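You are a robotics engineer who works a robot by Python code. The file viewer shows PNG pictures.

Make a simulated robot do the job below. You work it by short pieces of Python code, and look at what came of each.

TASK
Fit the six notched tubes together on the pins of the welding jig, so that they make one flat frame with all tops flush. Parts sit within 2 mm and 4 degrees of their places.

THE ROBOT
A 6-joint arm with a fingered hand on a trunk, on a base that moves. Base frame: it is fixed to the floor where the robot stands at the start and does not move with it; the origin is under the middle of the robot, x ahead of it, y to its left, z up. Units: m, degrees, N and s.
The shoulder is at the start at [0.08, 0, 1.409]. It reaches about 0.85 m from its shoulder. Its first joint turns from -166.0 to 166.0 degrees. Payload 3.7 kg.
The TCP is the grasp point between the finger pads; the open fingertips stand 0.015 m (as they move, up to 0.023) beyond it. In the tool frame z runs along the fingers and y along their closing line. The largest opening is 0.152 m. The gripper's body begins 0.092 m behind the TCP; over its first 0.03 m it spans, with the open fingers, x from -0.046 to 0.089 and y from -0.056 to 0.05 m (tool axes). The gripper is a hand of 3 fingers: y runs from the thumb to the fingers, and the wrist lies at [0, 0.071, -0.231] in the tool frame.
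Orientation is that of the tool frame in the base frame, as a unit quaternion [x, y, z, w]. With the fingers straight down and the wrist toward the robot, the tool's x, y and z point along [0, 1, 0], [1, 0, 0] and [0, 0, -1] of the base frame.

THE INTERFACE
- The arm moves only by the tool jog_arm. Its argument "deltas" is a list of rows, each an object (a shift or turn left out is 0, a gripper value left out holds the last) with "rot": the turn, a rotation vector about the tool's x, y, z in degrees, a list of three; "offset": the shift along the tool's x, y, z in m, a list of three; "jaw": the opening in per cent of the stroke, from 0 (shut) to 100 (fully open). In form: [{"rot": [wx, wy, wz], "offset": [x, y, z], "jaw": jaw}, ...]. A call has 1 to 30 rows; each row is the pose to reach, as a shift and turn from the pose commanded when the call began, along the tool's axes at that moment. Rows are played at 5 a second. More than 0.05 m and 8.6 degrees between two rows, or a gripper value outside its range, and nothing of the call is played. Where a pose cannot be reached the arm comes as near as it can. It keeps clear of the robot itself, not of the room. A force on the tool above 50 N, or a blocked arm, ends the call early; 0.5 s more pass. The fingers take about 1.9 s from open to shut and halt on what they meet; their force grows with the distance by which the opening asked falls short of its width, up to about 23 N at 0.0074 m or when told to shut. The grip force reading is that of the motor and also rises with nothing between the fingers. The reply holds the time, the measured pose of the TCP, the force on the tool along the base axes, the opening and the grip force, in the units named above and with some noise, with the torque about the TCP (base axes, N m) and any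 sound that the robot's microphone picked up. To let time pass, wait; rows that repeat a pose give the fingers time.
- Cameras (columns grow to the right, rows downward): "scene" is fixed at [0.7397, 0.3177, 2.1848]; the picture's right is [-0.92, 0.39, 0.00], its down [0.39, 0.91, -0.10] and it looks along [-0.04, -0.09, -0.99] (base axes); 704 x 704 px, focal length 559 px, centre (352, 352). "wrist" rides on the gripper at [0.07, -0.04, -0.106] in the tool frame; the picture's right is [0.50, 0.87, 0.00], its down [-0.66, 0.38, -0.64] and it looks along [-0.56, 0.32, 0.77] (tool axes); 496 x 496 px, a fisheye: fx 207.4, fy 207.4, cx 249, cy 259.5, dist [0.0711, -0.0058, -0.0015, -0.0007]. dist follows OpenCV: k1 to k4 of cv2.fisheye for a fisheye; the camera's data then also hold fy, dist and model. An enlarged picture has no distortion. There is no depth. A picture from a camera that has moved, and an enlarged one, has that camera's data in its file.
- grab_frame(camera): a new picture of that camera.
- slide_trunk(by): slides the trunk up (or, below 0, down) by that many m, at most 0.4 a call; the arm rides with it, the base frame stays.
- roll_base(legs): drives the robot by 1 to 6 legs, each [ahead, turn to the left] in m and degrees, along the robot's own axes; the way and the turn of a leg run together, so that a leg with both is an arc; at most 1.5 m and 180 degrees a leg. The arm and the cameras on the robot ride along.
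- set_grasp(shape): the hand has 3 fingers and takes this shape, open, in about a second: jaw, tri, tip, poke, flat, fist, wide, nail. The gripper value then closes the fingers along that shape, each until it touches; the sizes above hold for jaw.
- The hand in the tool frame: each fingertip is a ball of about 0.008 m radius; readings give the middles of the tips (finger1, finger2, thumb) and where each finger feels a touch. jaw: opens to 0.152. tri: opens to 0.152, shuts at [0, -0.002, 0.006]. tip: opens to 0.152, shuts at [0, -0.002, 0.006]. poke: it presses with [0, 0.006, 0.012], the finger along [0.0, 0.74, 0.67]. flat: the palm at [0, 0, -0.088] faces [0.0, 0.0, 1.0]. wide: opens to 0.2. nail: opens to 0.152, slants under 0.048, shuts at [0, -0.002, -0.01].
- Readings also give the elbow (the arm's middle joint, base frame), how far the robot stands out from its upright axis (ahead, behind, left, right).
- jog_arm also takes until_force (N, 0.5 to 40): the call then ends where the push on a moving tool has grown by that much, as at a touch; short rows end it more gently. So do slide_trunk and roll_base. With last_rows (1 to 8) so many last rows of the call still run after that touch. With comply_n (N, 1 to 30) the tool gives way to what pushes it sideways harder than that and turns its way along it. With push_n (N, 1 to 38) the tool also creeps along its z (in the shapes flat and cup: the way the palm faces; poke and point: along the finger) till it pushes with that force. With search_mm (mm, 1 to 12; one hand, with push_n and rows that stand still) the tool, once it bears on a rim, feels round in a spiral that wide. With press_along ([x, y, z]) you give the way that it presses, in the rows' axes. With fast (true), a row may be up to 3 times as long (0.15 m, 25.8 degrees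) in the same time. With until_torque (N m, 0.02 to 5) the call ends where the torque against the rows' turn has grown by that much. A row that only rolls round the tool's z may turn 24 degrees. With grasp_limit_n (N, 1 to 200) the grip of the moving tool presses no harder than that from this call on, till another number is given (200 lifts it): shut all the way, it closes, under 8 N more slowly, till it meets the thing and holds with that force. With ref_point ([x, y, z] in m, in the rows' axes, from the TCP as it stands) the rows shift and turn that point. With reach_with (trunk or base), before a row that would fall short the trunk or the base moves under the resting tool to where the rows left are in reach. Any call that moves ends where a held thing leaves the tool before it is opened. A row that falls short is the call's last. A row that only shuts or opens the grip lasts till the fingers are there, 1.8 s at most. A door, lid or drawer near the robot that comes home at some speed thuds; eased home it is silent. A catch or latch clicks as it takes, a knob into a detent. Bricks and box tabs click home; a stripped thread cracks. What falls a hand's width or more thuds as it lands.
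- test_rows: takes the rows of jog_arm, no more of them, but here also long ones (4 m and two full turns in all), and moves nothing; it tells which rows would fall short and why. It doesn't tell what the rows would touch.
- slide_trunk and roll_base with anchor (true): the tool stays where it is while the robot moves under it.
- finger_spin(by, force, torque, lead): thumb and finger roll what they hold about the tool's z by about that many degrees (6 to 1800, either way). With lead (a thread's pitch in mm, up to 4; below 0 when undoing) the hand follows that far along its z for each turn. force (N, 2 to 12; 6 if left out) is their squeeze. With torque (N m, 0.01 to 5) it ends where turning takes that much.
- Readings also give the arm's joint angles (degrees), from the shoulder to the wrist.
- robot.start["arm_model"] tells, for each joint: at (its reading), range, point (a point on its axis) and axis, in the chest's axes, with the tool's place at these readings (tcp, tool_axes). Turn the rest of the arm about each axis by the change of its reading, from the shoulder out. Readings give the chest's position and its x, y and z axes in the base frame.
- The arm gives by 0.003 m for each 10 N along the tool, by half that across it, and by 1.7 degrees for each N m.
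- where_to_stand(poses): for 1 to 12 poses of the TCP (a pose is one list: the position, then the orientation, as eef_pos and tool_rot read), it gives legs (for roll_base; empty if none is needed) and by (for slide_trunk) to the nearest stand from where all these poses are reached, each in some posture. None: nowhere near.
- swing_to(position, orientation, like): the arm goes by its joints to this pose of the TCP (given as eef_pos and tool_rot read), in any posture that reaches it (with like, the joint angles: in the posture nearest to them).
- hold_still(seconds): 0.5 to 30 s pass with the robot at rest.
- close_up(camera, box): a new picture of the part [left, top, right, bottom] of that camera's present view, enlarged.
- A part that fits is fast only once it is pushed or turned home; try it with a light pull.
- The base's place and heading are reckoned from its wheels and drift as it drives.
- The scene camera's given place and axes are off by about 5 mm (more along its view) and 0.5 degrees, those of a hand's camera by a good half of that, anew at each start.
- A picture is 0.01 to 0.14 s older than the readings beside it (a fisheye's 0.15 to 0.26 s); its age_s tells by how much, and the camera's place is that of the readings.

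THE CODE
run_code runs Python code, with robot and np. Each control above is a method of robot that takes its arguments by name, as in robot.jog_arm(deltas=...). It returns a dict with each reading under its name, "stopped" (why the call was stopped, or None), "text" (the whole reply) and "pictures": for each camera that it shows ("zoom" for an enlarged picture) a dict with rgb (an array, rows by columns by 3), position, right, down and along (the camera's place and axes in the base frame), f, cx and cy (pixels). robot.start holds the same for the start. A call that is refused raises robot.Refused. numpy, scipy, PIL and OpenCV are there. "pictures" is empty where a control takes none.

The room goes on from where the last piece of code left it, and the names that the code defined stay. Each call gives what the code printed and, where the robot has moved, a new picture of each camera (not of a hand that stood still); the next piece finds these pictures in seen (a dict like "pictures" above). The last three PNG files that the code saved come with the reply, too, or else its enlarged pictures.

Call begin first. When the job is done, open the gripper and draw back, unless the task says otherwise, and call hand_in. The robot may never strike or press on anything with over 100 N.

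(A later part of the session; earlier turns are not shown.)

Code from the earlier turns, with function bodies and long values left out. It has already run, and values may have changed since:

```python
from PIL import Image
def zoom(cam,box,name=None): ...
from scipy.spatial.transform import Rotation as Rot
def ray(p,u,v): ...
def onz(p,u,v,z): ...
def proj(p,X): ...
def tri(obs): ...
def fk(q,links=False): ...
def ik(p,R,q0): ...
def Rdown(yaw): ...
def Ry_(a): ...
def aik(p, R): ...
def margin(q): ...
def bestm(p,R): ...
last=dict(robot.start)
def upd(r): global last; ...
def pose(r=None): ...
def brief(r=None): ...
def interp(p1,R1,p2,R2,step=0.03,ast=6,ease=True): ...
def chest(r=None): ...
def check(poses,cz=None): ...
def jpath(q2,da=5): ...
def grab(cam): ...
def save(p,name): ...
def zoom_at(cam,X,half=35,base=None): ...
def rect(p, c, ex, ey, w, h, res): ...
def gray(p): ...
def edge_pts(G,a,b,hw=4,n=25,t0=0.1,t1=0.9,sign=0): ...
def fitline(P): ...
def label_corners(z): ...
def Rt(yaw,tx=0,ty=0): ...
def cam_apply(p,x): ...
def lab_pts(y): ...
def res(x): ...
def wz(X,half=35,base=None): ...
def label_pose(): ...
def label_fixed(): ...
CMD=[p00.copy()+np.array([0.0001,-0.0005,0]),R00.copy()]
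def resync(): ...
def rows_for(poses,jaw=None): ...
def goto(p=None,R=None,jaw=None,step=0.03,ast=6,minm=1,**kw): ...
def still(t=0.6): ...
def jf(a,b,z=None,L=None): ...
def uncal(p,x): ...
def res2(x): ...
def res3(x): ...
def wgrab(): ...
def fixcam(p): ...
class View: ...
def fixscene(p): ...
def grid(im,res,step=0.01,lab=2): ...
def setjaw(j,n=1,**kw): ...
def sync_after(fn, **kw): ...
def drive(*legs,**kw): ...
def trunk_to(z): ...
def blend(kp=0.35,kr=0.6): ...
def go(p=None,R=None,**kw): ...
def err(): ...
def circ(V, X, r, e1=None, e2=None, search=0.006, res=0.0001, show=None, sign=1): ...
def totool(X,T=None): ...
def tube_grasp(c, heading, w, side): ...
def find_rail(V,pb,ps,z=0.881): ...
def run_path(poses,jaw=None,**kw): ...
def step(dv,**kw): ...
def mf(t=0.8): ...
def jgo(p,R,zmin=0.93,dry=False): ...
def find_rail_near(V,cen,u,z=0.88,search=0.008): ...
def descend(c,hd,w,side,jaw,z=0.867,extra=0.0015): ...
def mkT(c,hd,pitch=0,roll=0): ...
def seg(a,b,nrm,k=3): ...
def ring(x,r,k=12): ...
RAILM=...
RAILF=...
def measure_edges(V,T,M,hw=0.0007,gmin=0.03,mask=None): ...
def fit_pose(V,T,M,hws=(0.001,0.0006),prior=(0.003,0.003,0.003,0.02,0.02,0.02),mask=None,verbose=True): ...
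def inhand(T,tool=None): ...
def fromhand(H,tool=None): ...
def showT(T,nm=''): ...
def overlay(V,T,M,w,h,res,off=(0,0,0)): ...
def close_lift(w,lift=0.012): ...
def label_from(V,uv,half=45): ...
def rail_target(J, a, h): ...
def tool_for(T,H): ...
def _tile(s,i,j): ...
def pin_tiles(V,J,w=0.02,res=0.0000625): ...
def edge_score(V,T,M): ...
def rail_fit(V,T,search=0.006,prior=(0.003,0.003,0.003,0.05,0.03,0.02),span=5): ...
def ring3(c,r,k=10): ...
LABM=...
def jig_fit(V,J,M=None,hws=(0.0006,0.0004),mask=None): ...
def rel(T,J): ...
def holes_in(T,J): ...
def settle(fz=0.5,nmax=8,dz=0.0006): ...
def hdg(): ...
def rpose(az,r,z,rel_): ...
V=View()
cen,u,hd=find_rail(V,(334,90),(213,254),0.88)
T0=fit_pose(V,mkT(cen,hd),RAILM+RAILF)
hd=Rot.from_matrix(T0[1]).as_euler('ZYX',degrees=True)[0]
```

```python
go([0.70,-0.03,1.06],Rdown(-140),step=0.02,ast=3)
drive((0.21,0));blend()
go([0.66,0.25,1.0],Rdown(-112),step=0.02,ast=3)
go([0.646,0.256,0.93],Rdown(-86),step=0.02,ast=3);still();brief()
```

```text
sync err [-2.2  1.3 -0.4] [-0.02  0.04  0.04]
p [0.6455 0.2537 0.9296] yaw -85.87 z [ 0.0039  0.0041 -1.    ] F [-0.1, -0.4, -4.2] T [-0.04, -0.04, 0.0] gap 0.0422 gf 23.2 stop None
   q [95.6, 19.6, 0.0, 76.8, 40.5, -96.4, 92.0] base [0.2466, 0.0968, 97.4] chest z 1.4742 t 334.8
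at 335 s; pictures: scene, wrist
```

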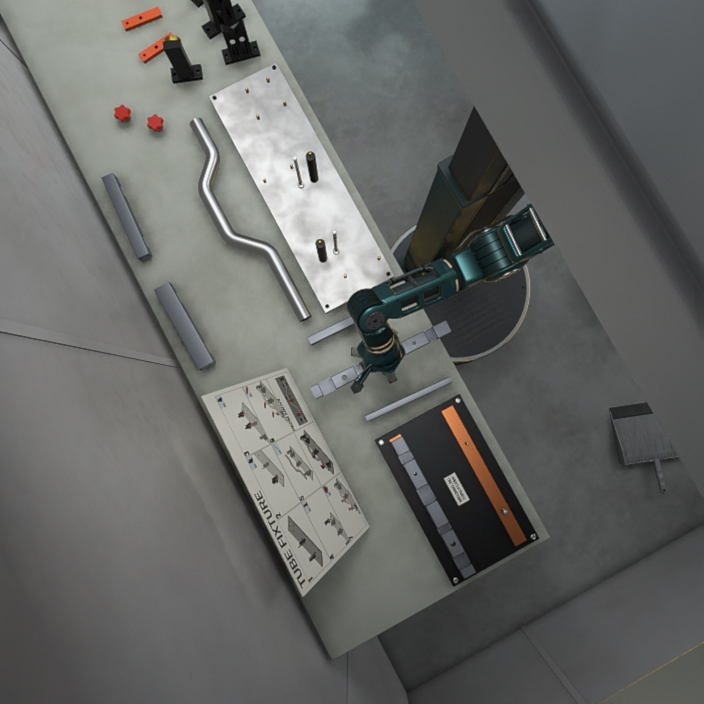

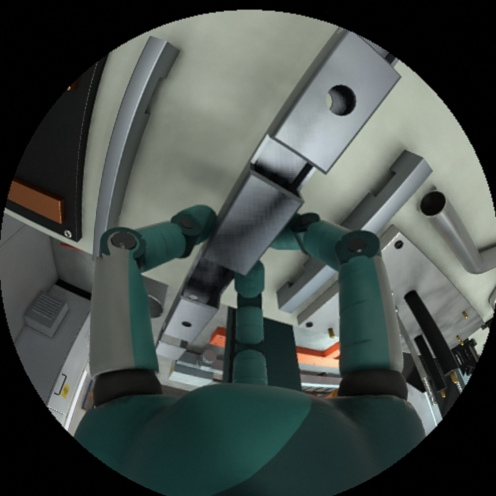

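```python
go([0.658,0.256,0.878],Rdown(-86),step=0.015)
goto([0.658,0.256,0.862],step=0.002,until_force=3.5);print(mf())
ok=settle(fz=-1.0)
setjaw(24,2);setjaw(32,2);setjaw(42,3);still();print(last.get('touch'),last['mean force'])
goto(CMD[0]+[0,0,0.045],step=0.012,until_force=5);go(CMD[0]+[0,0,0.03]);still()
V=View()
cen,u,hd=find_rail_near(V,CMD[0]-CMD[1][:,1]*0.0107,-CMD[1][:,0])
```

```text
STOPPED stopped in row 10: the force on the tool changed by as much as was asked; the commanded pose now lies on the r
(array([-0.05, -0.12, -4.42]), array([-0.04,  0.02,  0.01]))
  z 0.8661 [ 0.38  0.25 -3.55] [-0.03  0.05 -0.02]
  z 0.8655 [ 1.45 -0.92  0.31] [ 0.04  0.03 -0.02]
None [-0.08, 0.24, 0.29]
holes [0.7499 0.2739 0.88  ] [0.5743 0.261  0.88  ] r 6.33 4.31 spacing 176.05 heading -175.79
at 352 s; pictures: scene, wrist, holes.png
```

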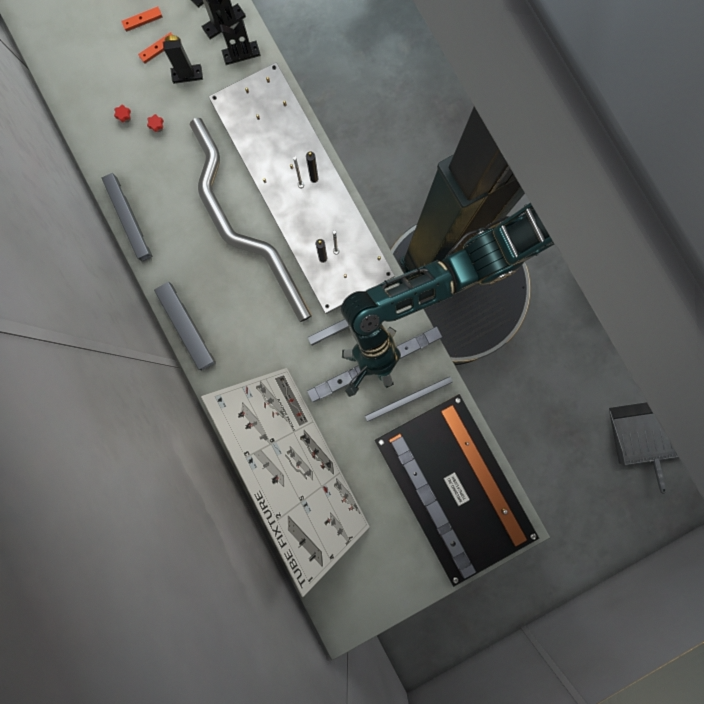

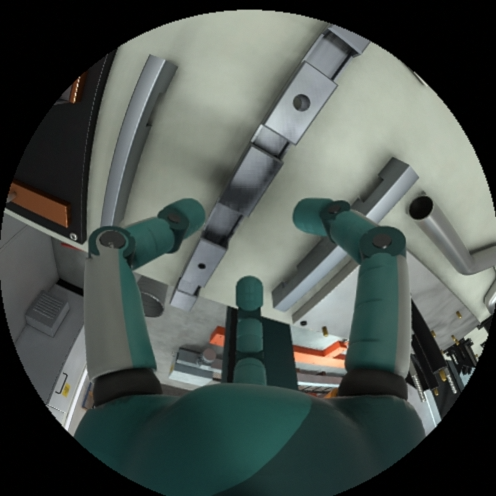

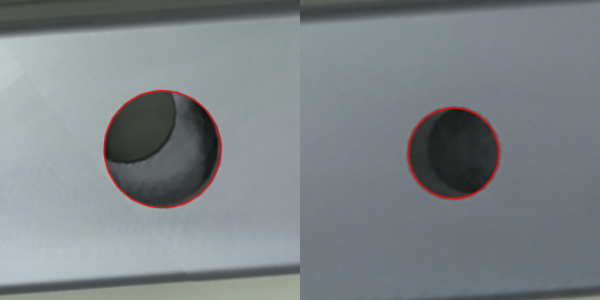

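```python
RAILMID=cen.copy()
go([0.63,0.22,0.985],Rdown(-100))
jgo(np.array([0.63,0.16,0.985]),Rdown(105))
drive((0.19,0));blend()
pg,Rg=tube_grasp(RAILMID,hd,0.03,-1)
go(np.r_[pg[:2],0.94],Rg);still();brief()
V=View()
cen,u,hd=find_rail_near(V,RAILMID,u)
T0=fit_pose(V,mkT(cen,hd),RAILM+RAILF);showT(T0,'railB')
```

```text
margin 13 13 n 37 min [0.63   0.16   0.9807] max [0.7446 0.2128 1.0107]
sync err [-0.1  2.3 -0.8] [ 0.05  0.12 -0.18]
p [0.6576 0.2745 0.9405] yaw 94.36 z [ 0.0001 -0.002  -1.    ] F [0.4, 0.3, -0.8] T [0.03, -0.01, 0.01] gap 0.0627 gf 0.1 stop None
   q [99.5, 25.0, 0.0, 70.5, -39.7, -89.9, -98.6] base [0.2216, 0.2827, 97.0] chest z 1.4753 t 366.7
holes [0.7462 0.275  0.88  ] [0.572  0.2621 0.88  ] r 6.27 4.17 spacing 174.65 heading -175.77
fit n 63 inl 53 med 0.021 d [-0.07 -0.11 -0.1 ] [-0.09 -0.08 -0.03]
railB [654.68 268.33 879.9 ] [-175.8    -0.08   -0.09]
at 367 s; pictures: scene, wrist, holes.png
```

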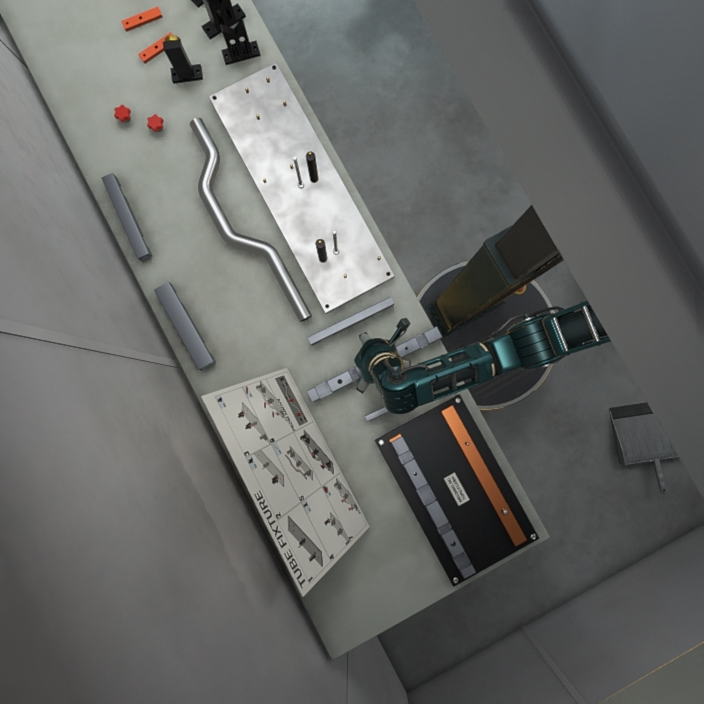

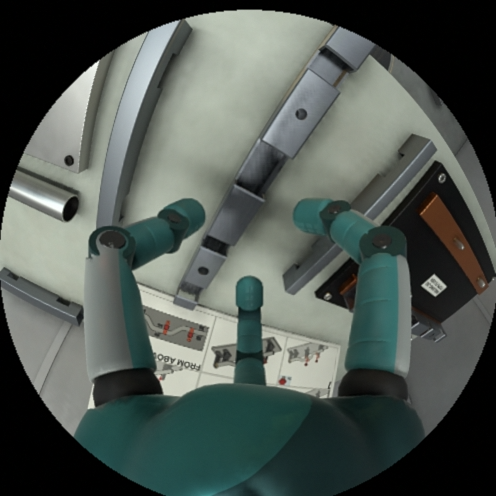

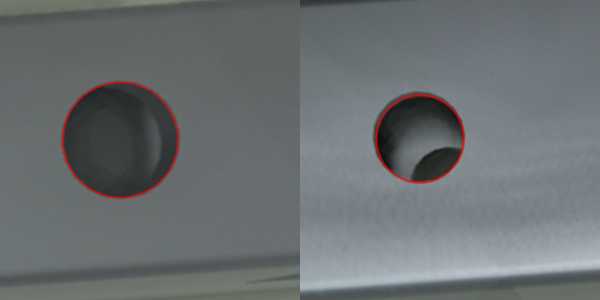

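```python
hd=Rot.from_matrix(T0[1]).as_euler('ZYX',degrees=True)[0]
descend(T0[0]+T0[1][:,0]*0.0005,hd,0.03,-1,42,z=T0[0][2]-0.0135,extra=0.003)
V=View();T1=rail_fit(V,T0,search=0.004,span=1);showT(T1,'now')
if np.linalg.norm(T1[0]-T0[0])<0.003:
    H=inhand(T1);close_lift(0.03)
    go(CMD[0]+[0,0,0.07],step=0.015);still(2)
    V=View();Th=rail_fit(V,fromhand((H[0]+[0,-0.002,0],H[1])));H=inhand(Th);showT(H,'in tool')
```

```text
read-cmd [-0.3 -0.   0.2] [-0.11 -0.    0.16]
F [0.33 0.04 0.08] touch None None
fit n 59 inl 57 med 0.012 d [ 0.06 -0.03 -0.11] [ 0.04  0.09 -0.03]
now [654.69 267.37 879.81] [-175.85   -0.1    -0.06]
F [-0.09  0.1  -4.75] T [0.07 0.01 0.01] gap 0.0393 [[0.0124, 0.0077, 0.0017], [-0.0126, 0.0084, 0.0018], [0.0005, -0.0325, 0.0058]] [[0.0133, 0.0015, 0.0073], [-0.0134, 0.002, 0.0074], [0.0, -0.0279, 0.0062]]
fit n 58 inl 52 med 0.014 d [ 0.   -0.01  0.04] [-1.87 -0.02  0.01]
in tool [ -0.05 -13.54 -13.25] [  0.06  -0.83 178.08]
at 383 s; pictures: scene, wrist, holes.png
```

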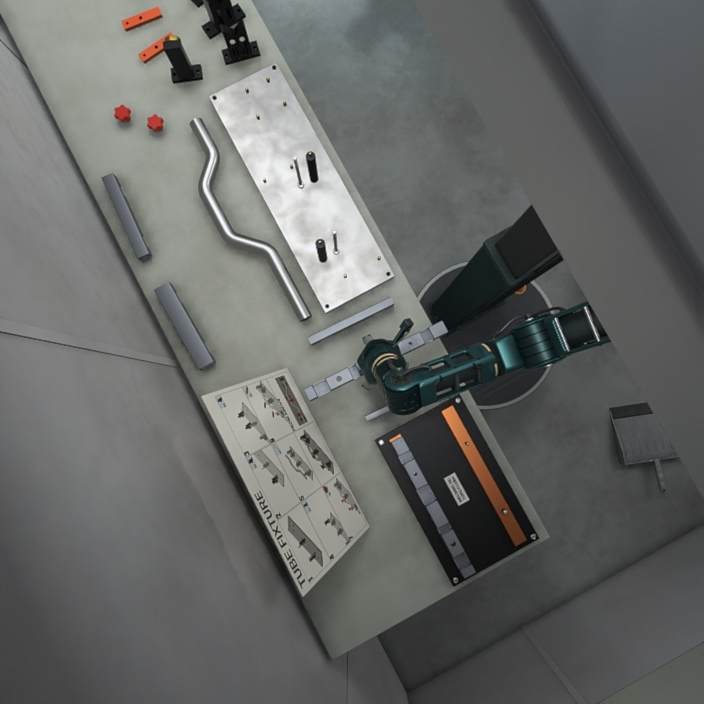

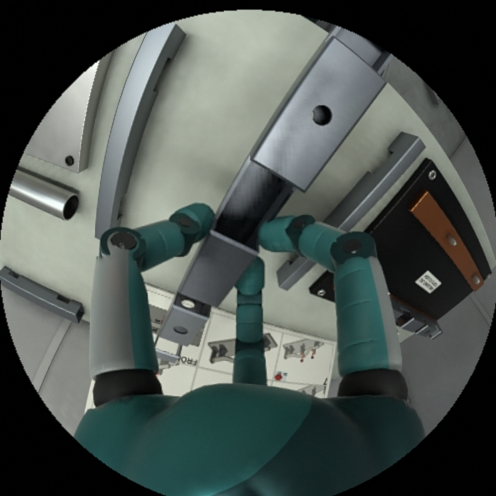

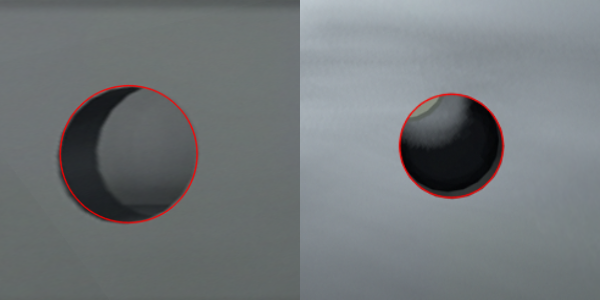

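```python
Jn=label_from(V,(427,281),24)
J=mkT(Jn[0],6.9)
go([0.62,0.33,0.965],Rdown(110),step=0.02,ast=3)
go(*tool_for(rail_target(J,-0.095,0.075),H),step=0.02,ast=3)
go(*tool_for(rail_target(J,-0.095,0.035),H),step=0.01);still(1.5);brief()
V=View()
Th=rail_fit(V,fromhand(H));H=inhand(Th);showT(H,'in tool')
Image.fromarray(pin_tiles(V,J,0.04,0.000125)).save('z2.png')
```

```text
label [0.5901 0.6085 0.862 ] 5.964247173766694 len 0.06998773259338371
p [0.4846 0.5955 0.923 ] yaw -173.09 z [ 0.0349 -0.0149 -0.9993] F [0.4, 0.0, -5.0] T [-0.02, 0.06, 0.02] gap 0.0391 gf 23.1 stop None
   q [47.3, -0.2, 0.0, 101.5, -29.5, -71.0, -135.4] base [0.2216, 0.2827, 97.0] chest z 1.4749 t 394.4
fit n 58 inl 57 med 0.016 d [ 0.06 -0.03 -0.12] [-0.03  0.1  -0.03]
in tool [ -0.13 -13.79 -13.16] [  0.13  -0.82 178.04]
at 394 s; pictures: scene, wrist, holes.png, z2.png
```

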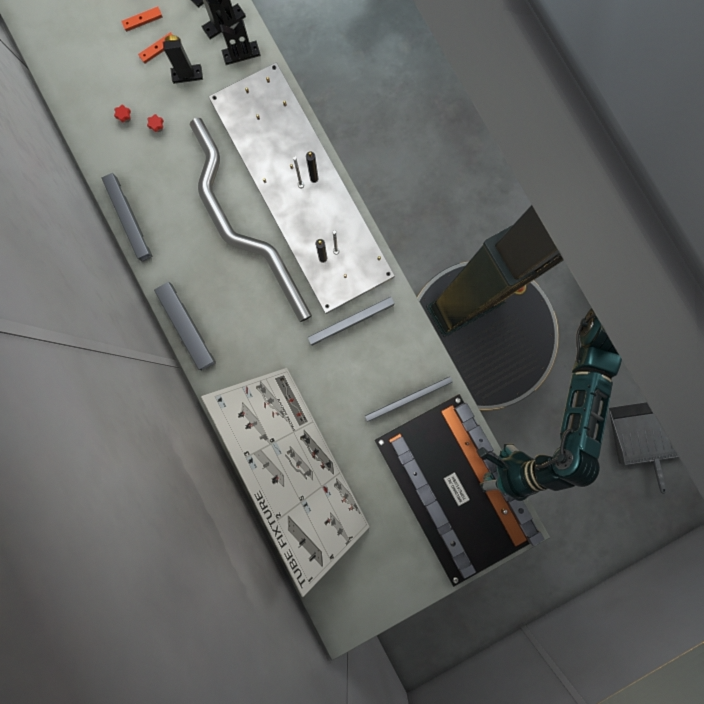

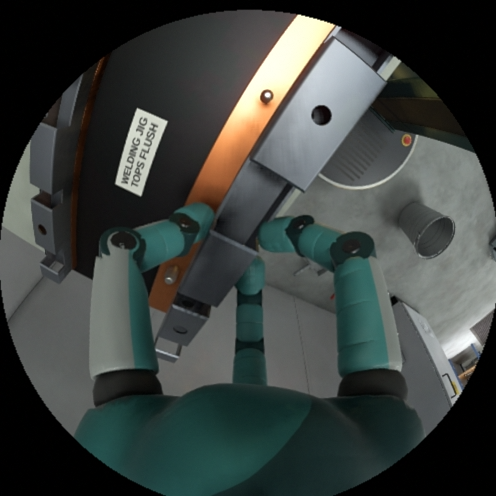

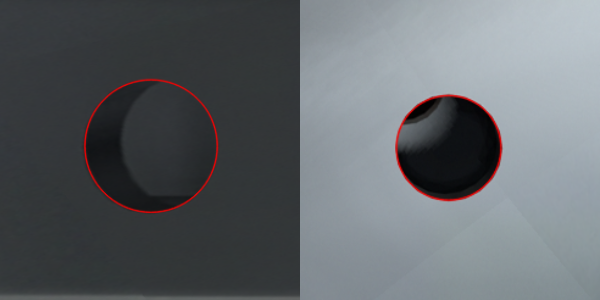

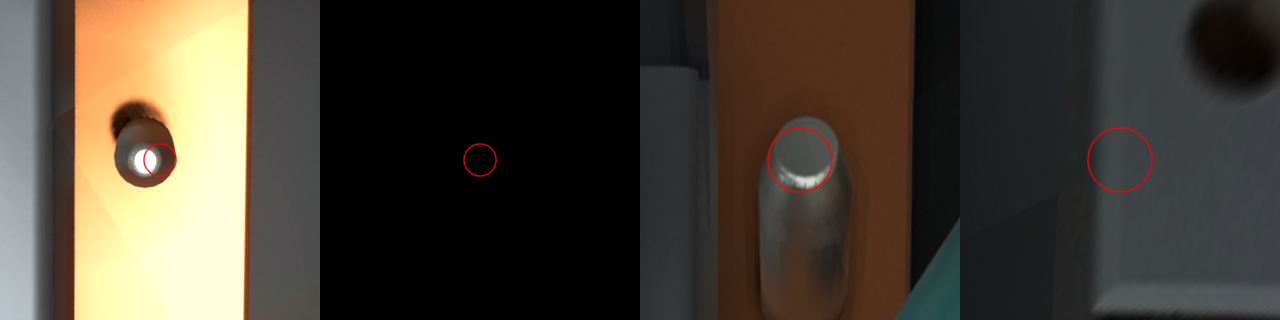

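```python
Jn=label_from(V,(141,152),50)
J2=jig_fit(V,Jn,hws=(0.001,0.0006,0.0004),mask=lambda a:a[0]<0.05);showT(J2,'jig')
Image.fromarray(pin_tiles(V,J2)).save('z2.png')
def flat(T): return mkT(T[0],Rot.from_matrix(T[1]).as_euler('ZYX',degrees=True)[0])
J=J2
goto(*tool_for(rail_target(J,-0.07,0.032),H),step=0.008,ast=1)
goto(*tool_for(rail_target(J,-0.07,0.0215),H),step=0.004);still();brief()
V=View()
Th=rail_fit(V,fromhand(H),search=0.003,span=2);H=inhand(Th);showT(H,'in tool')
J2=jig_fit(V,J,hws=(0.001,0.0006,0.0004),mask=lambda a:abs(a[0])<0.05);showT(J2,'jig')
holes_in(Th,J2);holes_in(Th,J)
Image.fromarray(pin_tiles(V,J2)).save('z3.png')
```

```text
label [0.5899 0.6077 0.862 ] 6.039826776417925 len 0.07048052994893936
fit n 36 inl 27 med 0.063 d [-0.48 -0.44  1.2 ] [0.02 0.   0.07]
jig [589.44 607.26 863.2 ] [6.11 0.   0.02]
p [0.5058 0.5991 0.9109] yaw -173.67 z [ 0.0343 -0.0066 -0.9994] F [-0.3, -0.5, -5.3] T [0.0, 0.04, -0.02] gap 0.0391 gf 23.0 stop None
   q [50.3, 2.5, 0.0, 95.8, -28.6, -66.9, -135.9] base [0.2216, 0.2827, 97.0] chest z 1.4749 t 398.1
fit n 59 inl 53 med 0.021 d [ 0.21 -0.1   0.11] [-0.09  0.01 -0.11]
in tool [ -0.12 -13.82 -13.15] [  0.14  -0.83 177.96]
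fit n 18 inl 18 med 0.012 d [-0.1  -0.64  0.27] [-0.57 -0.03 -0.26]
jig [589.4  606.61 863.47] [ 5.85 -0.03 -0.55]
bottom holes in jig frame [-69.53 -82.98  30.44] [-70.29  92.01  32.19]
bottom holes in jig frame [-70.02 -83.    31.49] [-70.    92.    31.51]
at 398 s; pictures: scene, wrist, z2.png, holes.png, z3.png
```

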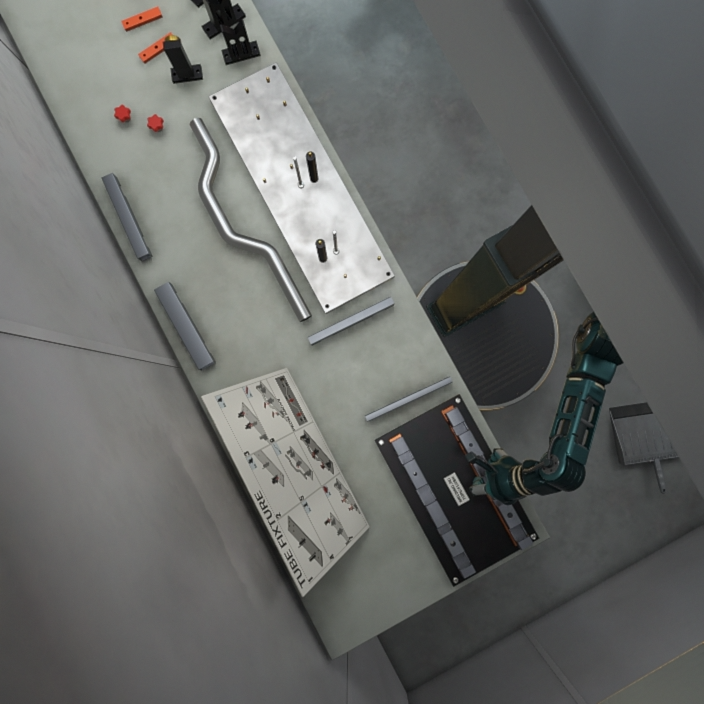

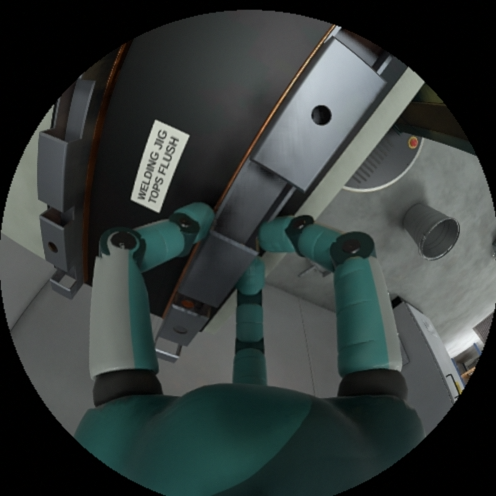

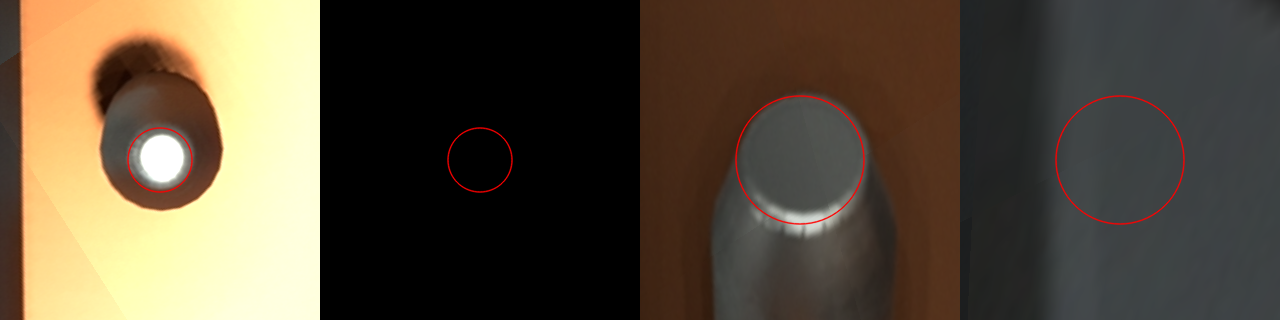

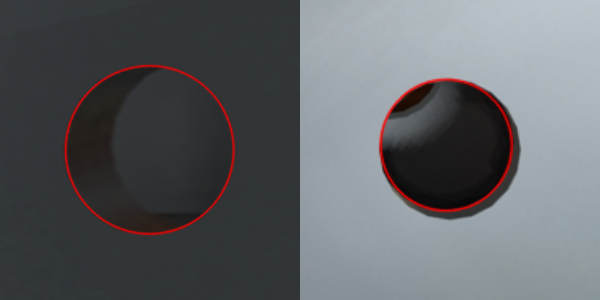

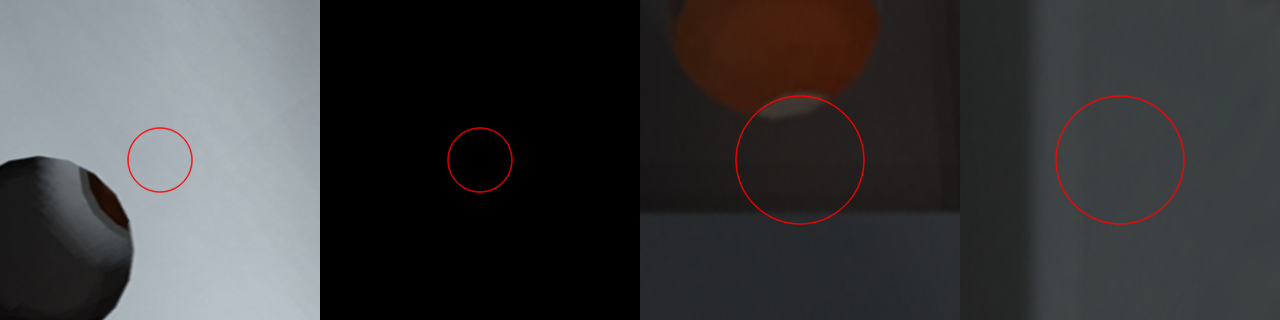

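```python
run_path([(CMD[0],Rot.from_rotvec([0,0,np.radians(-0.13)]).as_matrix()@CMD[1])])
z_seat=CMD[0][2]-0.0215
goto(CMD[0]+[0,0,-0.010],step=0.002,until_force=5);print(mf(),CMD[0][2]-z_seat)
if CMD[0][2]-z_seat<0.012:
    goto(np.r_[CMD[0][:2],z_seat-0.002],step=0.002,until_force=6);print(mf(),CMD[0][2]-z_seat)
    if CMD[0][2]-z_seat<0.003: ok=settle()
V=View()
Th=rail_fit(V,fromhand(H),search=0.003,span=2);showT(inhand(Th),'in tool')
J2=jig_fit(V,J,hws=(0.002,0.001,0.0006,0.0004),mask=lambda a:abs(a[0])<0.05);holes_in(Th,J2)
```

```text
(array([ 0.03,  0.54, -4.82]), array([0.03, 0.1 , 0.01])) 0.011499999999999955
(array([ 2.2 ,  0.34, -2.2 ]), array([-0.03,  0.02, -0.01])) -0.0020000000000000018
  z 0.8870 [0.98 1.68 0.  ] [0.06 0.01 0.02]
  z 0.8864 [0.58 2.3  0.29] [ 0.04 -0.01 -0.01]
  z 0.8858 [-0.51  0.95  3.14] [ 0.06 -0.02  0.  ]
fit n 57 inl 57 med 0.020 d [ 0.03  0.01 -0.03] [-0.08  0.03 -0.03]
in tool [ -0.39 -14.23 -13.41] [  0.38  -0.53 177.87]
fit n 18 inl 18 med 0.013 d [ 0.43 -0.29 -2.82] [-0.38 -0.02 -0.37]
bottom holes in jig frame [-70.11 -83.15   9.18] [-70.05  91.85   9.47]
at 409 s; pictures: scene, wrist, holes.png
```

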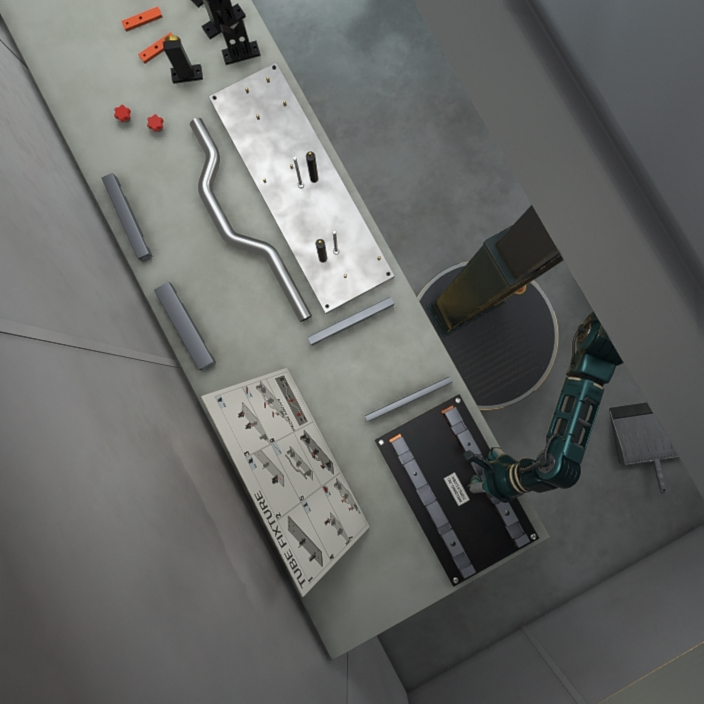

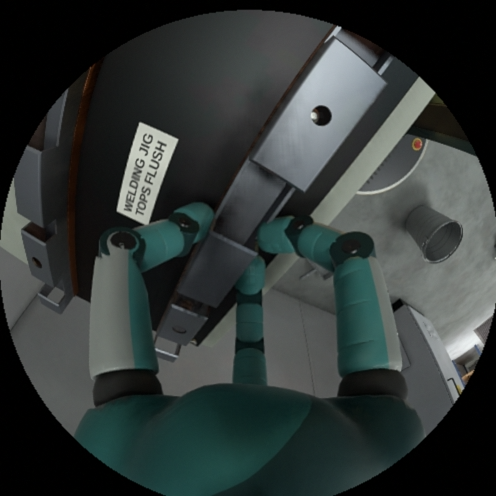

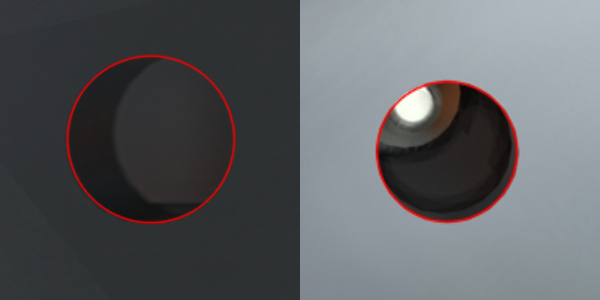

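```python
setjaw(24,2);setjaw(32,2);setjaw(42,3);still();print(last.get('touch'),last['mean force'])
goto(CMD[0]+[0,0,0.04],step=0.01,until_force=5)
J=flat((np.r_[J2[0][:2],0.862],J2[1]))
go(J[0]+J[1]@[-0.03,0.0,0.12],Rdown(176));still()
V=View()
TA=rail_fit(V,rail_target(J,0.07,0),search=0.004,span=2);TB=rail_fit(V,rail_target(J,-0.07,0),search=0.004,span=2)
showT(TA,'A');showT(TB,'B');showT(rel(TB,TA),'B in A')
Jl=jig_fit(V,J,M=LABM,hws=(0.002,0.001,0.0005));showT(rel(TA,Jl),'A in label');showT(rel(TB,Jl),'B in label')
```

```text
None [0.41, 0.0, -0.05]
fit n 30 inl 16 med 0.078 d [-0.12  1.1   0.48] [-1.78 -0.03 -0.69]
fit n 53 inl 46 med 0.029 d [ 0.01 -0.07 -0.26] [ 0.1   0.16 -0.06]
A [661.76 615.7  902.8 ] [-86.29   0.61  -1.78]
B [519.42 600.14 902.13] [-84.07  -0.06   0.1 ]
B in A [   6.33 -142.96   -5.06] [ 2.2  -0.73  1.86]
fit n 18 inl 18 med 0.014 d [-0.56  0.33  1.98] [-0.58 -0.01  0.1 ]
A in label [72.93  0.59 38.82] [-92.13   1.18  -1.81]
B in label [-70.25  -0.39  38.16] [-89.91   0.52   0.1 ]
at 418 s; pictures: scene, wrist, holes.png
```

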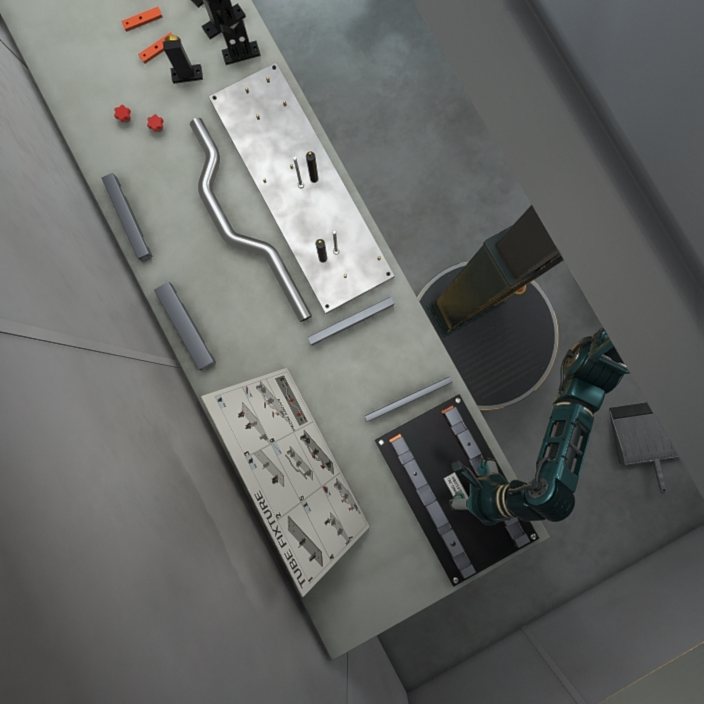

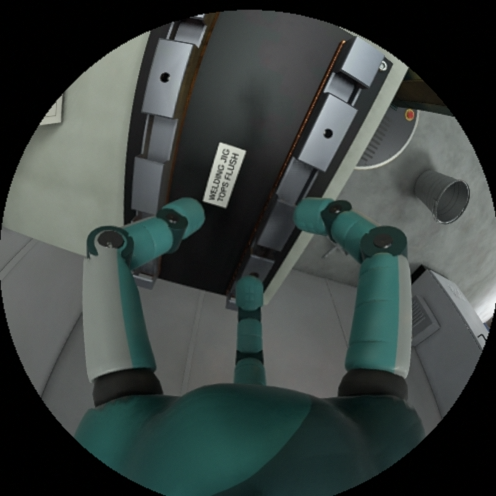

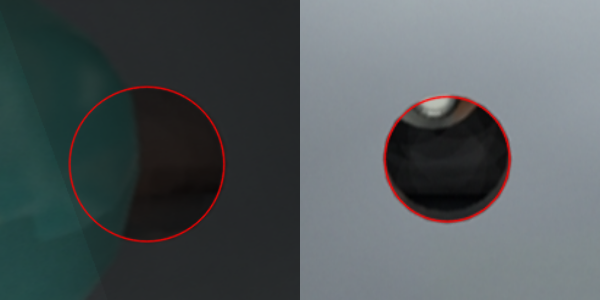

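```python
TA=fit_pose(V,(TB[0]+TB[1]@[0,0.14,0],TB[1]),RAILM+RAILF,hws=(0.001,0.0006));showT(rel(TA,TB),'A in B')
# frame F: origin at the centre of the finished frame's top, x across (toward far rail), y along jig +b
F=flat(((TA[0]+TB[0])/2,TB[1]@np.array([[0,-1,0],[1,0,0],[0,0,1.]])));showT(F,'F')
def xf(M,R,t): return [(R@a+t,R@d,R@n_) for a,d,n_ in M]
Rr=np.array([[0,1,0],[-1,0,0],[0,0,1.]])
FRAMEM=xf(RAILM+RAILF,Rr,np.array([0.07,0,0]))+xf(RAILM+RAILF,Rr,np.array([-0.07,0,0]))
JW=mkT([0.5889,0.5831,0.902],5.1)
def w2o(X): return F[0]+F[1]@(JW[1].T@(np.array(X)-JW[0]))
c1=w2o([0.660,0.1255,0.88]);print(c1)
go([0.60,0.40,1.0],Rdown(140))
pg,Rg=tube_grasp(c1,3.1+0.8,0.02,1)
go(np.r_[pg[:2],0.945],Rg);still();brief()
V=View()
T0=mkT(c1,3.9)
Image.fromarray(grid(V.ortho(T0[0],T0[1][:,0],-T0[1][:,1],0.26,0.07,0.0002),0.0002)).save('z1.png')
```

```text
fit n 40 inl 31 med 0.045 d [-0.75 -0.22 -0.31] [ 0.15 -0.08  0.01]
A in B [ -0.75 139.78  -0.31] [ 0.01 -0.08  0.15]
F [588.9  607.74 902.1 ] [5.93 0.   0.  ]
[0.6667 0.1512 0.8801]
p [0.6652 0.1556 0.9454] yaw 94.01 z [-0.0019 -0.0021 -1.    ] F [-0.9, 0.5, 0.2] T [-0.02, 0.0, 0.0] gap 0.0644 gf 0.1 stop None
   q [114.0, 30.8, 0.0, 61.7, -37.9, -78.8, -107.8] base [0.2216, 0.2827, 97.0] chest z 1.4743 t 423.8
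at 424 s; pictures: scene, wrist, z1.png
```

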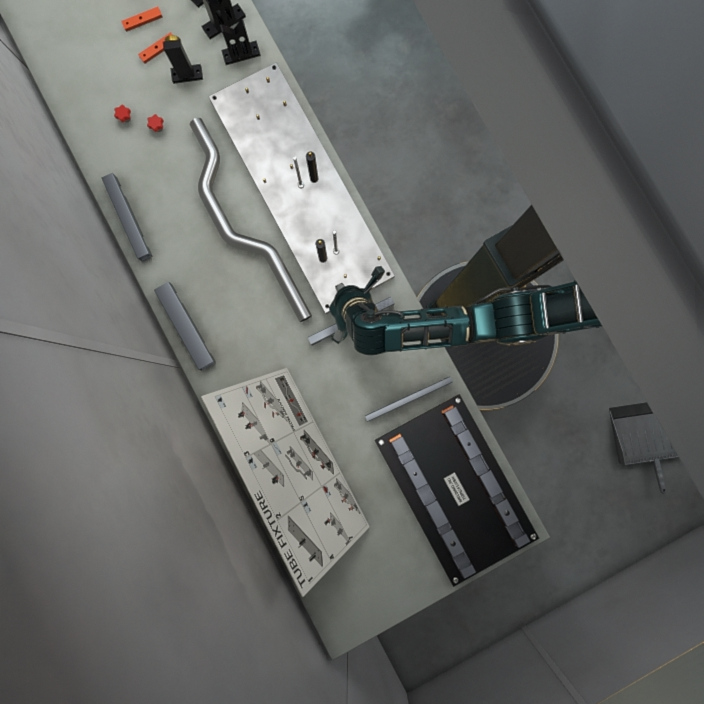

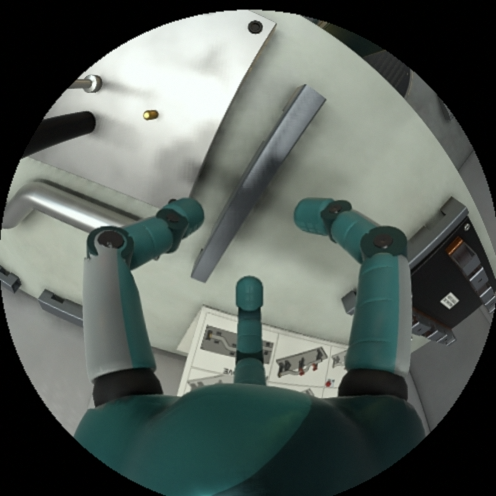

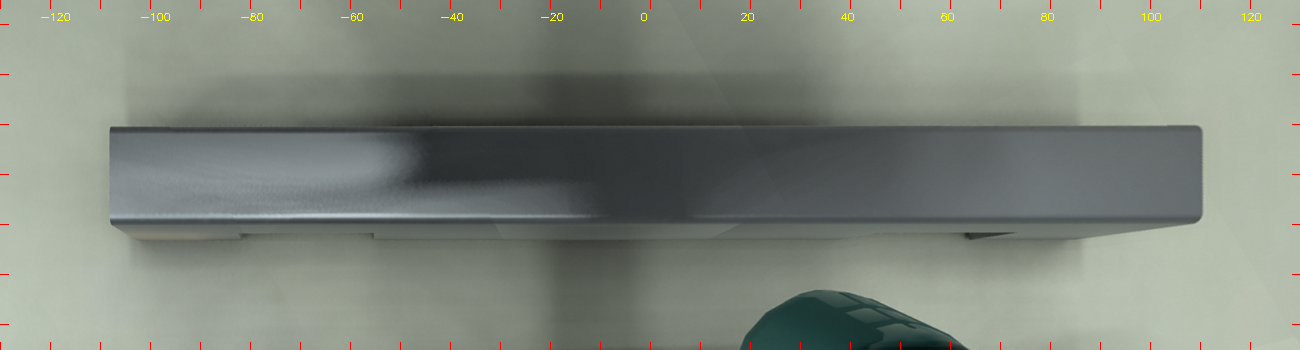

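```python
def crossM(w,near=True):
    h=w/2;M=seg((-108,h-0.05,-1.1),(108,h-0.05,-1.1),(0,1,0),20)
    for sg in (-1,1):
        M+=seg((sg*110,-h+2.5,0),(sg*110,h-2.5,0),(1,0,0),4)
        if near:
            M+=seg((sg*58,-h,-15),(sg*82,-h,-15),(0,1,0),4)+seg((sg*89,-h+0.05,-28.9),(sg*107,-h+0.05,-28.9),(0,1,0),2)
    if near: M+=seg((-50,-h+0.05,-28.9),(50,-h+0.05,-28.9),(0,1,0),8)
    return M
def coarse(V,T,M,rx=0.006,ry=0.006,rz=0.002,rpitch=0,ryaw=2.0,rroll=0):
    # staged grid search on the edge score
    c,R=T
    def ap(x): return (c+R@x[:3],R@Rot.from_rotvec(np.radians(x[3:])).as_matrix())
    side=[m for m in M if m[2][1]!=0];ends=[m for m in M if m[2][0]!=0]
    x=np.zeros(6);best=(-1,x)
    for dy in np.arange(-ry,ry+1e-6,0.0004):
        for da in np.arange(-ryaw,ryaw+1e-6,0.2):
            y=x.copy();y[1]=dy;y[5]=da;sc=edge_score(V,ap(y),side)
            if sc>best[0]: best=(sc,y)
    x=best[1];best=(-1,x)
    for dx in np.arange(-rx,rx+1e-6,0.0004):
        for k in np.arange(-rz,rz+1e-6,0.0002):
            T2=ap(x);o=V.p['position'];T2=(T2[0]+T2[1][:,0]*dx,T2[1]);T2=(o+(T2[0]-o)*(1+k/abs(o[2]-T2[0][2])),T2[1]);sc=edge_score(V,T2,M)+edge_score(V,T2,ends)
            if sc>best[0]: best=(sc,T2)
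    return best[1]
def cross_fit(V,T,w,prior=(0.003,0.003,0.002,0.03,0.02,0.02),docoarse=True,show=True,**kw):
    M=crossM(w)
    if docoarse: T=coarse(V,T,M,**kw)
    T=fit_pose(V,T,M,hws=(0.0008,0.0006,0.0004),prior=prior)
    if show: Image.fromarray(overlay(V,T,M,0.25,0.03+w/1000,0.0002)).save('fit.png')
    return T
T0=cross_fit(V,T0,20);showT(T0,'c1')
```

```text
fit n 48 inl 37 med 0.045 d [0.33 0.08 0.09] [ 1.08  0.3  -0.11]
c1 [668.49 151.59 879.39] [3.99 0.3  1.08]
at 424 s; pictures: fit.png
```

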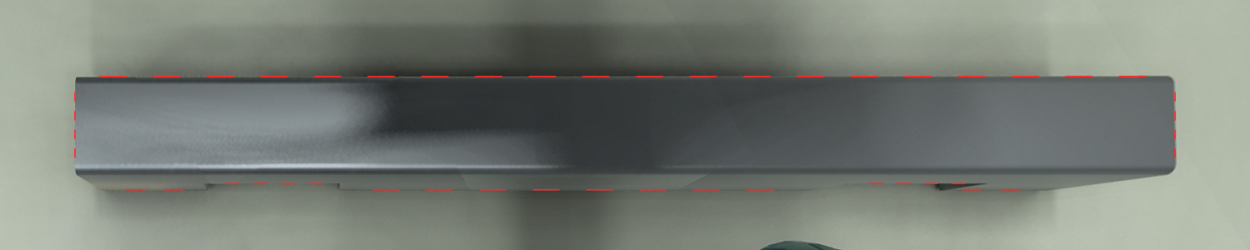

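```python
M=crossM(20)
T1=fit_pose(V,flat(T0),M,hws=(0.0008,0.0006),prior=(0.003,0.003,0.002,0.00005,0.00005,0.02));showT(T1)
for k,X,s_ in measure_edges(V,T1,M,0.0008): print(np.round(M[k][0]*1000,1),round(s_*1000,2),end=' | ')
Image.fromarray(np.concatenate([overlay(V,T1,M,0.06,0.03,0.00005,(x_,0,0)) for x_ in (-0.085,0.085)],0)).save('z1.png')
```

```text
fit n 48 inl 29 med 0.053 d [-0.21  0.26 -0.39] [ 0.   -0.   -0.06]
 [668.26 151.84 879.  ] [ 3.93 -0.    0.  ]
[-102.6   10.    -1.1] -0.21 | [-91.8  10.   -1.1] -0.29 | [-81.   10.   -1.1] -0.26 | [-70.2  10.   -1.1] -0.27 | [-59.4  10.   -1.1] -0.39 | [-48.6  10.   -1.1] -0.09 | [-37.8  10.   -1.1] -0.05 | [-27.   10.   -1.1] -0.03 | [-16.2  10.   -1.1] -0.03 | [-5.4 10.  -1.1] -0.01 | [ 5.4 10.  -1.1] -0.01 | [16.2 10.  -1.1] 0.0 | [27.  10.  -1.1] 0.0 | [37.8 10.  -1.1] -0.19 | [48.6 10.  -1.1] -0.14 | [59.4 10.  -1.1] -0.14 | [70.2 10.  -1.1] -0.14 | [81.  10.  -1.1] -0.14 | [91.8 10.  -1.1] -0.12 | [102.6  10.   -1.1] -0.09 | [-110.    -5.6    0. ] -0.02 | [-110.    -1.9    0. ] -0.01 | [-110.     1.9    0. ] -0.01 | [-110.     5.6    0. ] -0.0 | [-61. -10. -15.] 0.03 | [-67. -10. -15.] 0.05 | [-73. -10. -15.] 0.02 | [-79. -10. -15.] -0.03 | [-93.5 -10.  -28.9] 0.33 | [-102.5  -10.   -28.9] 0.27 | [110.   -5.6   0. ] 0.04 | [110.   -1.9   0. ] 0.02 | [110.    1.9   0. ] 0.0 | [110.    5.6   0. ] 0.02 | [ 61. -10. -15.] 0.05 | [ 67. -10. -15.] 0.05 | [ 73. -10. -15.] 0.03 | [ 79. -10. -15.] 0.01 | [102.5 -10.  -28.9] 0.49 | [-43.8 -10.  -28.9] 0.04 | [-31.2 -10.  -28.9] 0.06 | [-18.8 -10.  -28.9] 0.32 | [ -6.2 -10.  -28.9] 0.13 | [  6.2 -10.  -28.9] 0.18 | [ 18.8 -10.  -28.9] 0.34 | [ 31.2 -10.  -28.9] 0.42 | [ 43.8 -10.  -28.9] 0.06 |
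at 424 s; pictures: z1.png
```

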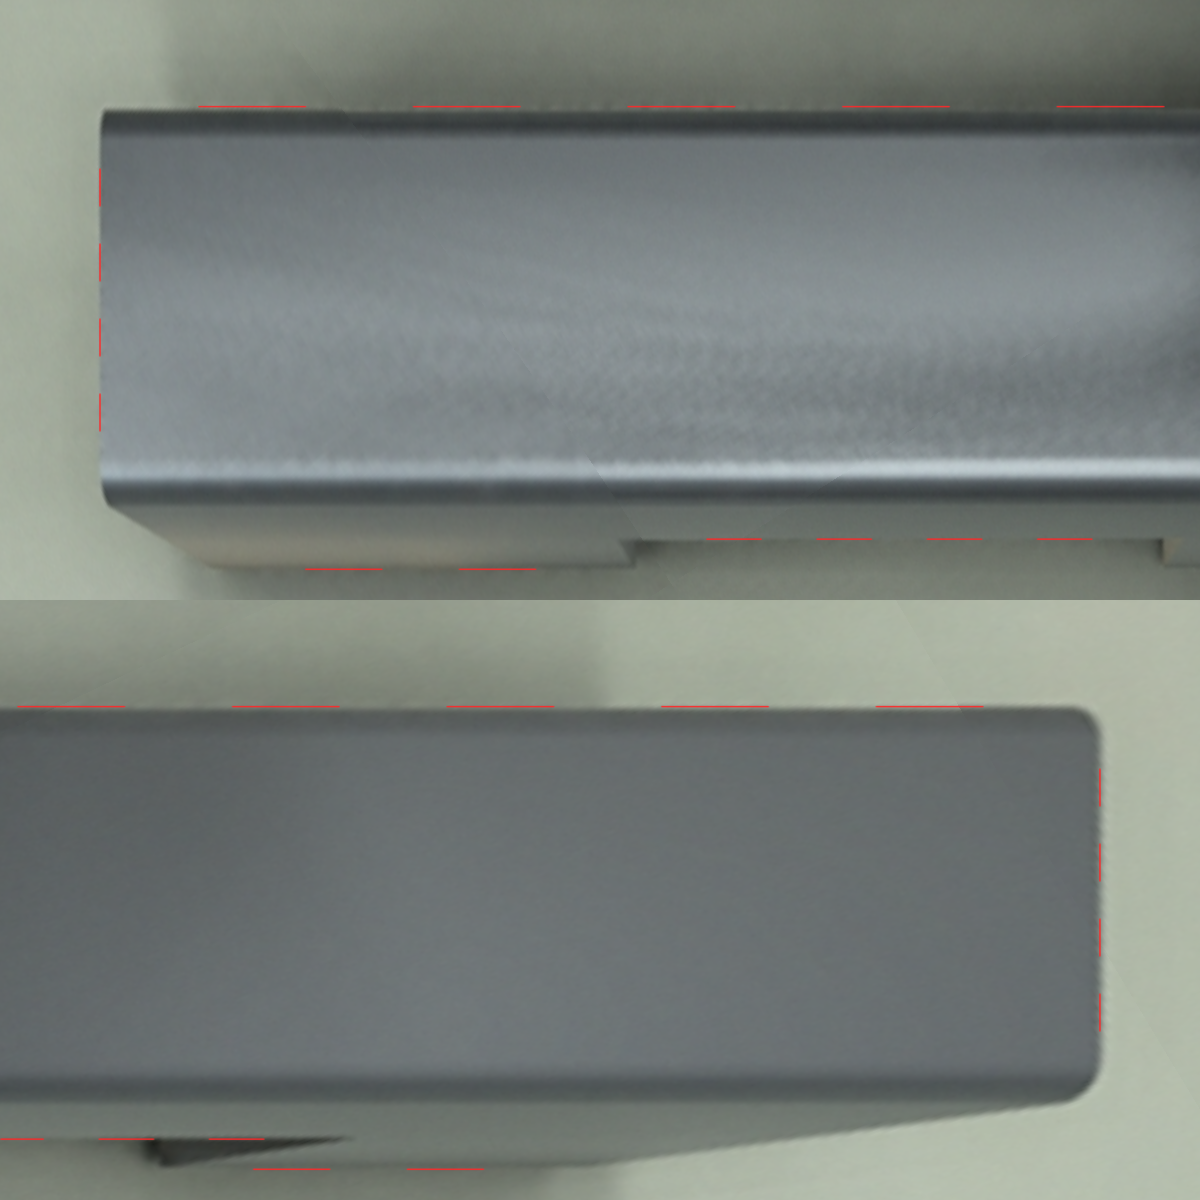

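```python
def crossM(w,near=True):
    h=w/2;M=seg((-108,h-0.15,-1.4),(108,h-0.15,-1.4),(0,1,0),20)
    for sg in (-1,1):
        M+=seg((sg*110,-h+2.5,0),(sg*110,h-2.5,0),(1,0,0),4)
        if near:
            M+=seg((sg*58,-h,-15),(sg*82,-h,-15),(0,1,0),4)+seg((sg*89,-h+0.15,-28.4),(sg*107,-h+0.15,-28.4),(0,1,0),2)
            for x_ in (54.6,85.4): M+=seg((sg*x_,-h,-17),(sg*x_,-h,-27),(1,0,0),2)
    if near: M+=seg((-50,-h+0.15,-28.4),(50,-h+0.15,-28.4),(0,1,0),8)
    return M
T0=cross_fit(V,T1,20,docoarse=False);showT(T0,'c1')
M=crossM(20)
for k,X,s_ in measure_edges(V,T0,M,0.0008):
    if M[k][2][0]: print(np.round(M[k][0]*1000,1),round(s_*1000,2),end=' | ')
def yaw_of(T): return Rot.from_matrix(T[1]).as_euler('ZYX',degrees=True)[0]
descend(T0[0],yaw_of(T0),0.02,1,33,z=T0[0][2]-0.010,extra=0.002)
V=View();T1=cross_fit(V,T0,20,rx=0.003,ry=0.003,ryaw=1);showT(T1,'now');showT(inhand(T1),'in tool')
```

```text
fit n 53 inl 37 med 0.039 d [-0.18  0.05 -0.26] [ 0.14 -0.24 -0.02]
c1 [668.08 151.88 878.74] [ 3.91 -0.24  0.14]
[-110.    -5.6    0. ] -0.0 | [-110.    -1.9    0. ] -0.0 | [-110.     1.9    0. ] 0.01 | [-110.     5.6    0. ] 0.01 | [-54.6 -10.  -19.5] -0.53 | [-54.6 -10.  -24.5] -0.15 | [-85.4 -10.  -19.5] 0.08 | [-85.4 -10.  -24.5] -0.03 | [110.   -5.6   0. ] 0.03 | [110.   -1.9   0. ] 0.01 | [110.    1.9   0. ] -0.02 | [110.    5.6   0. ] -0.02 | [ 85.4 -10.  -19.5] -0.29 | [ 85.4 -10.  -24.5] 0.1 | read-cmd [-1.3  0.7  1.2] [ 0.23 -0.11  0.1 ]
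F [-0.22  0.16 -0.18] touch None None
fit n 52 inl 45 med 0.020 d [0.54 0.16 0.45] [-0.69  0.42  0.01]
now [668.04 150.84 879.79] [ 3.92  0.18 -0.55]
in tool [  0.1   -9.04 -11.05] [180.    -0.18 179.45]
at 429 s; pictures: scene, wrist, fit.png
```

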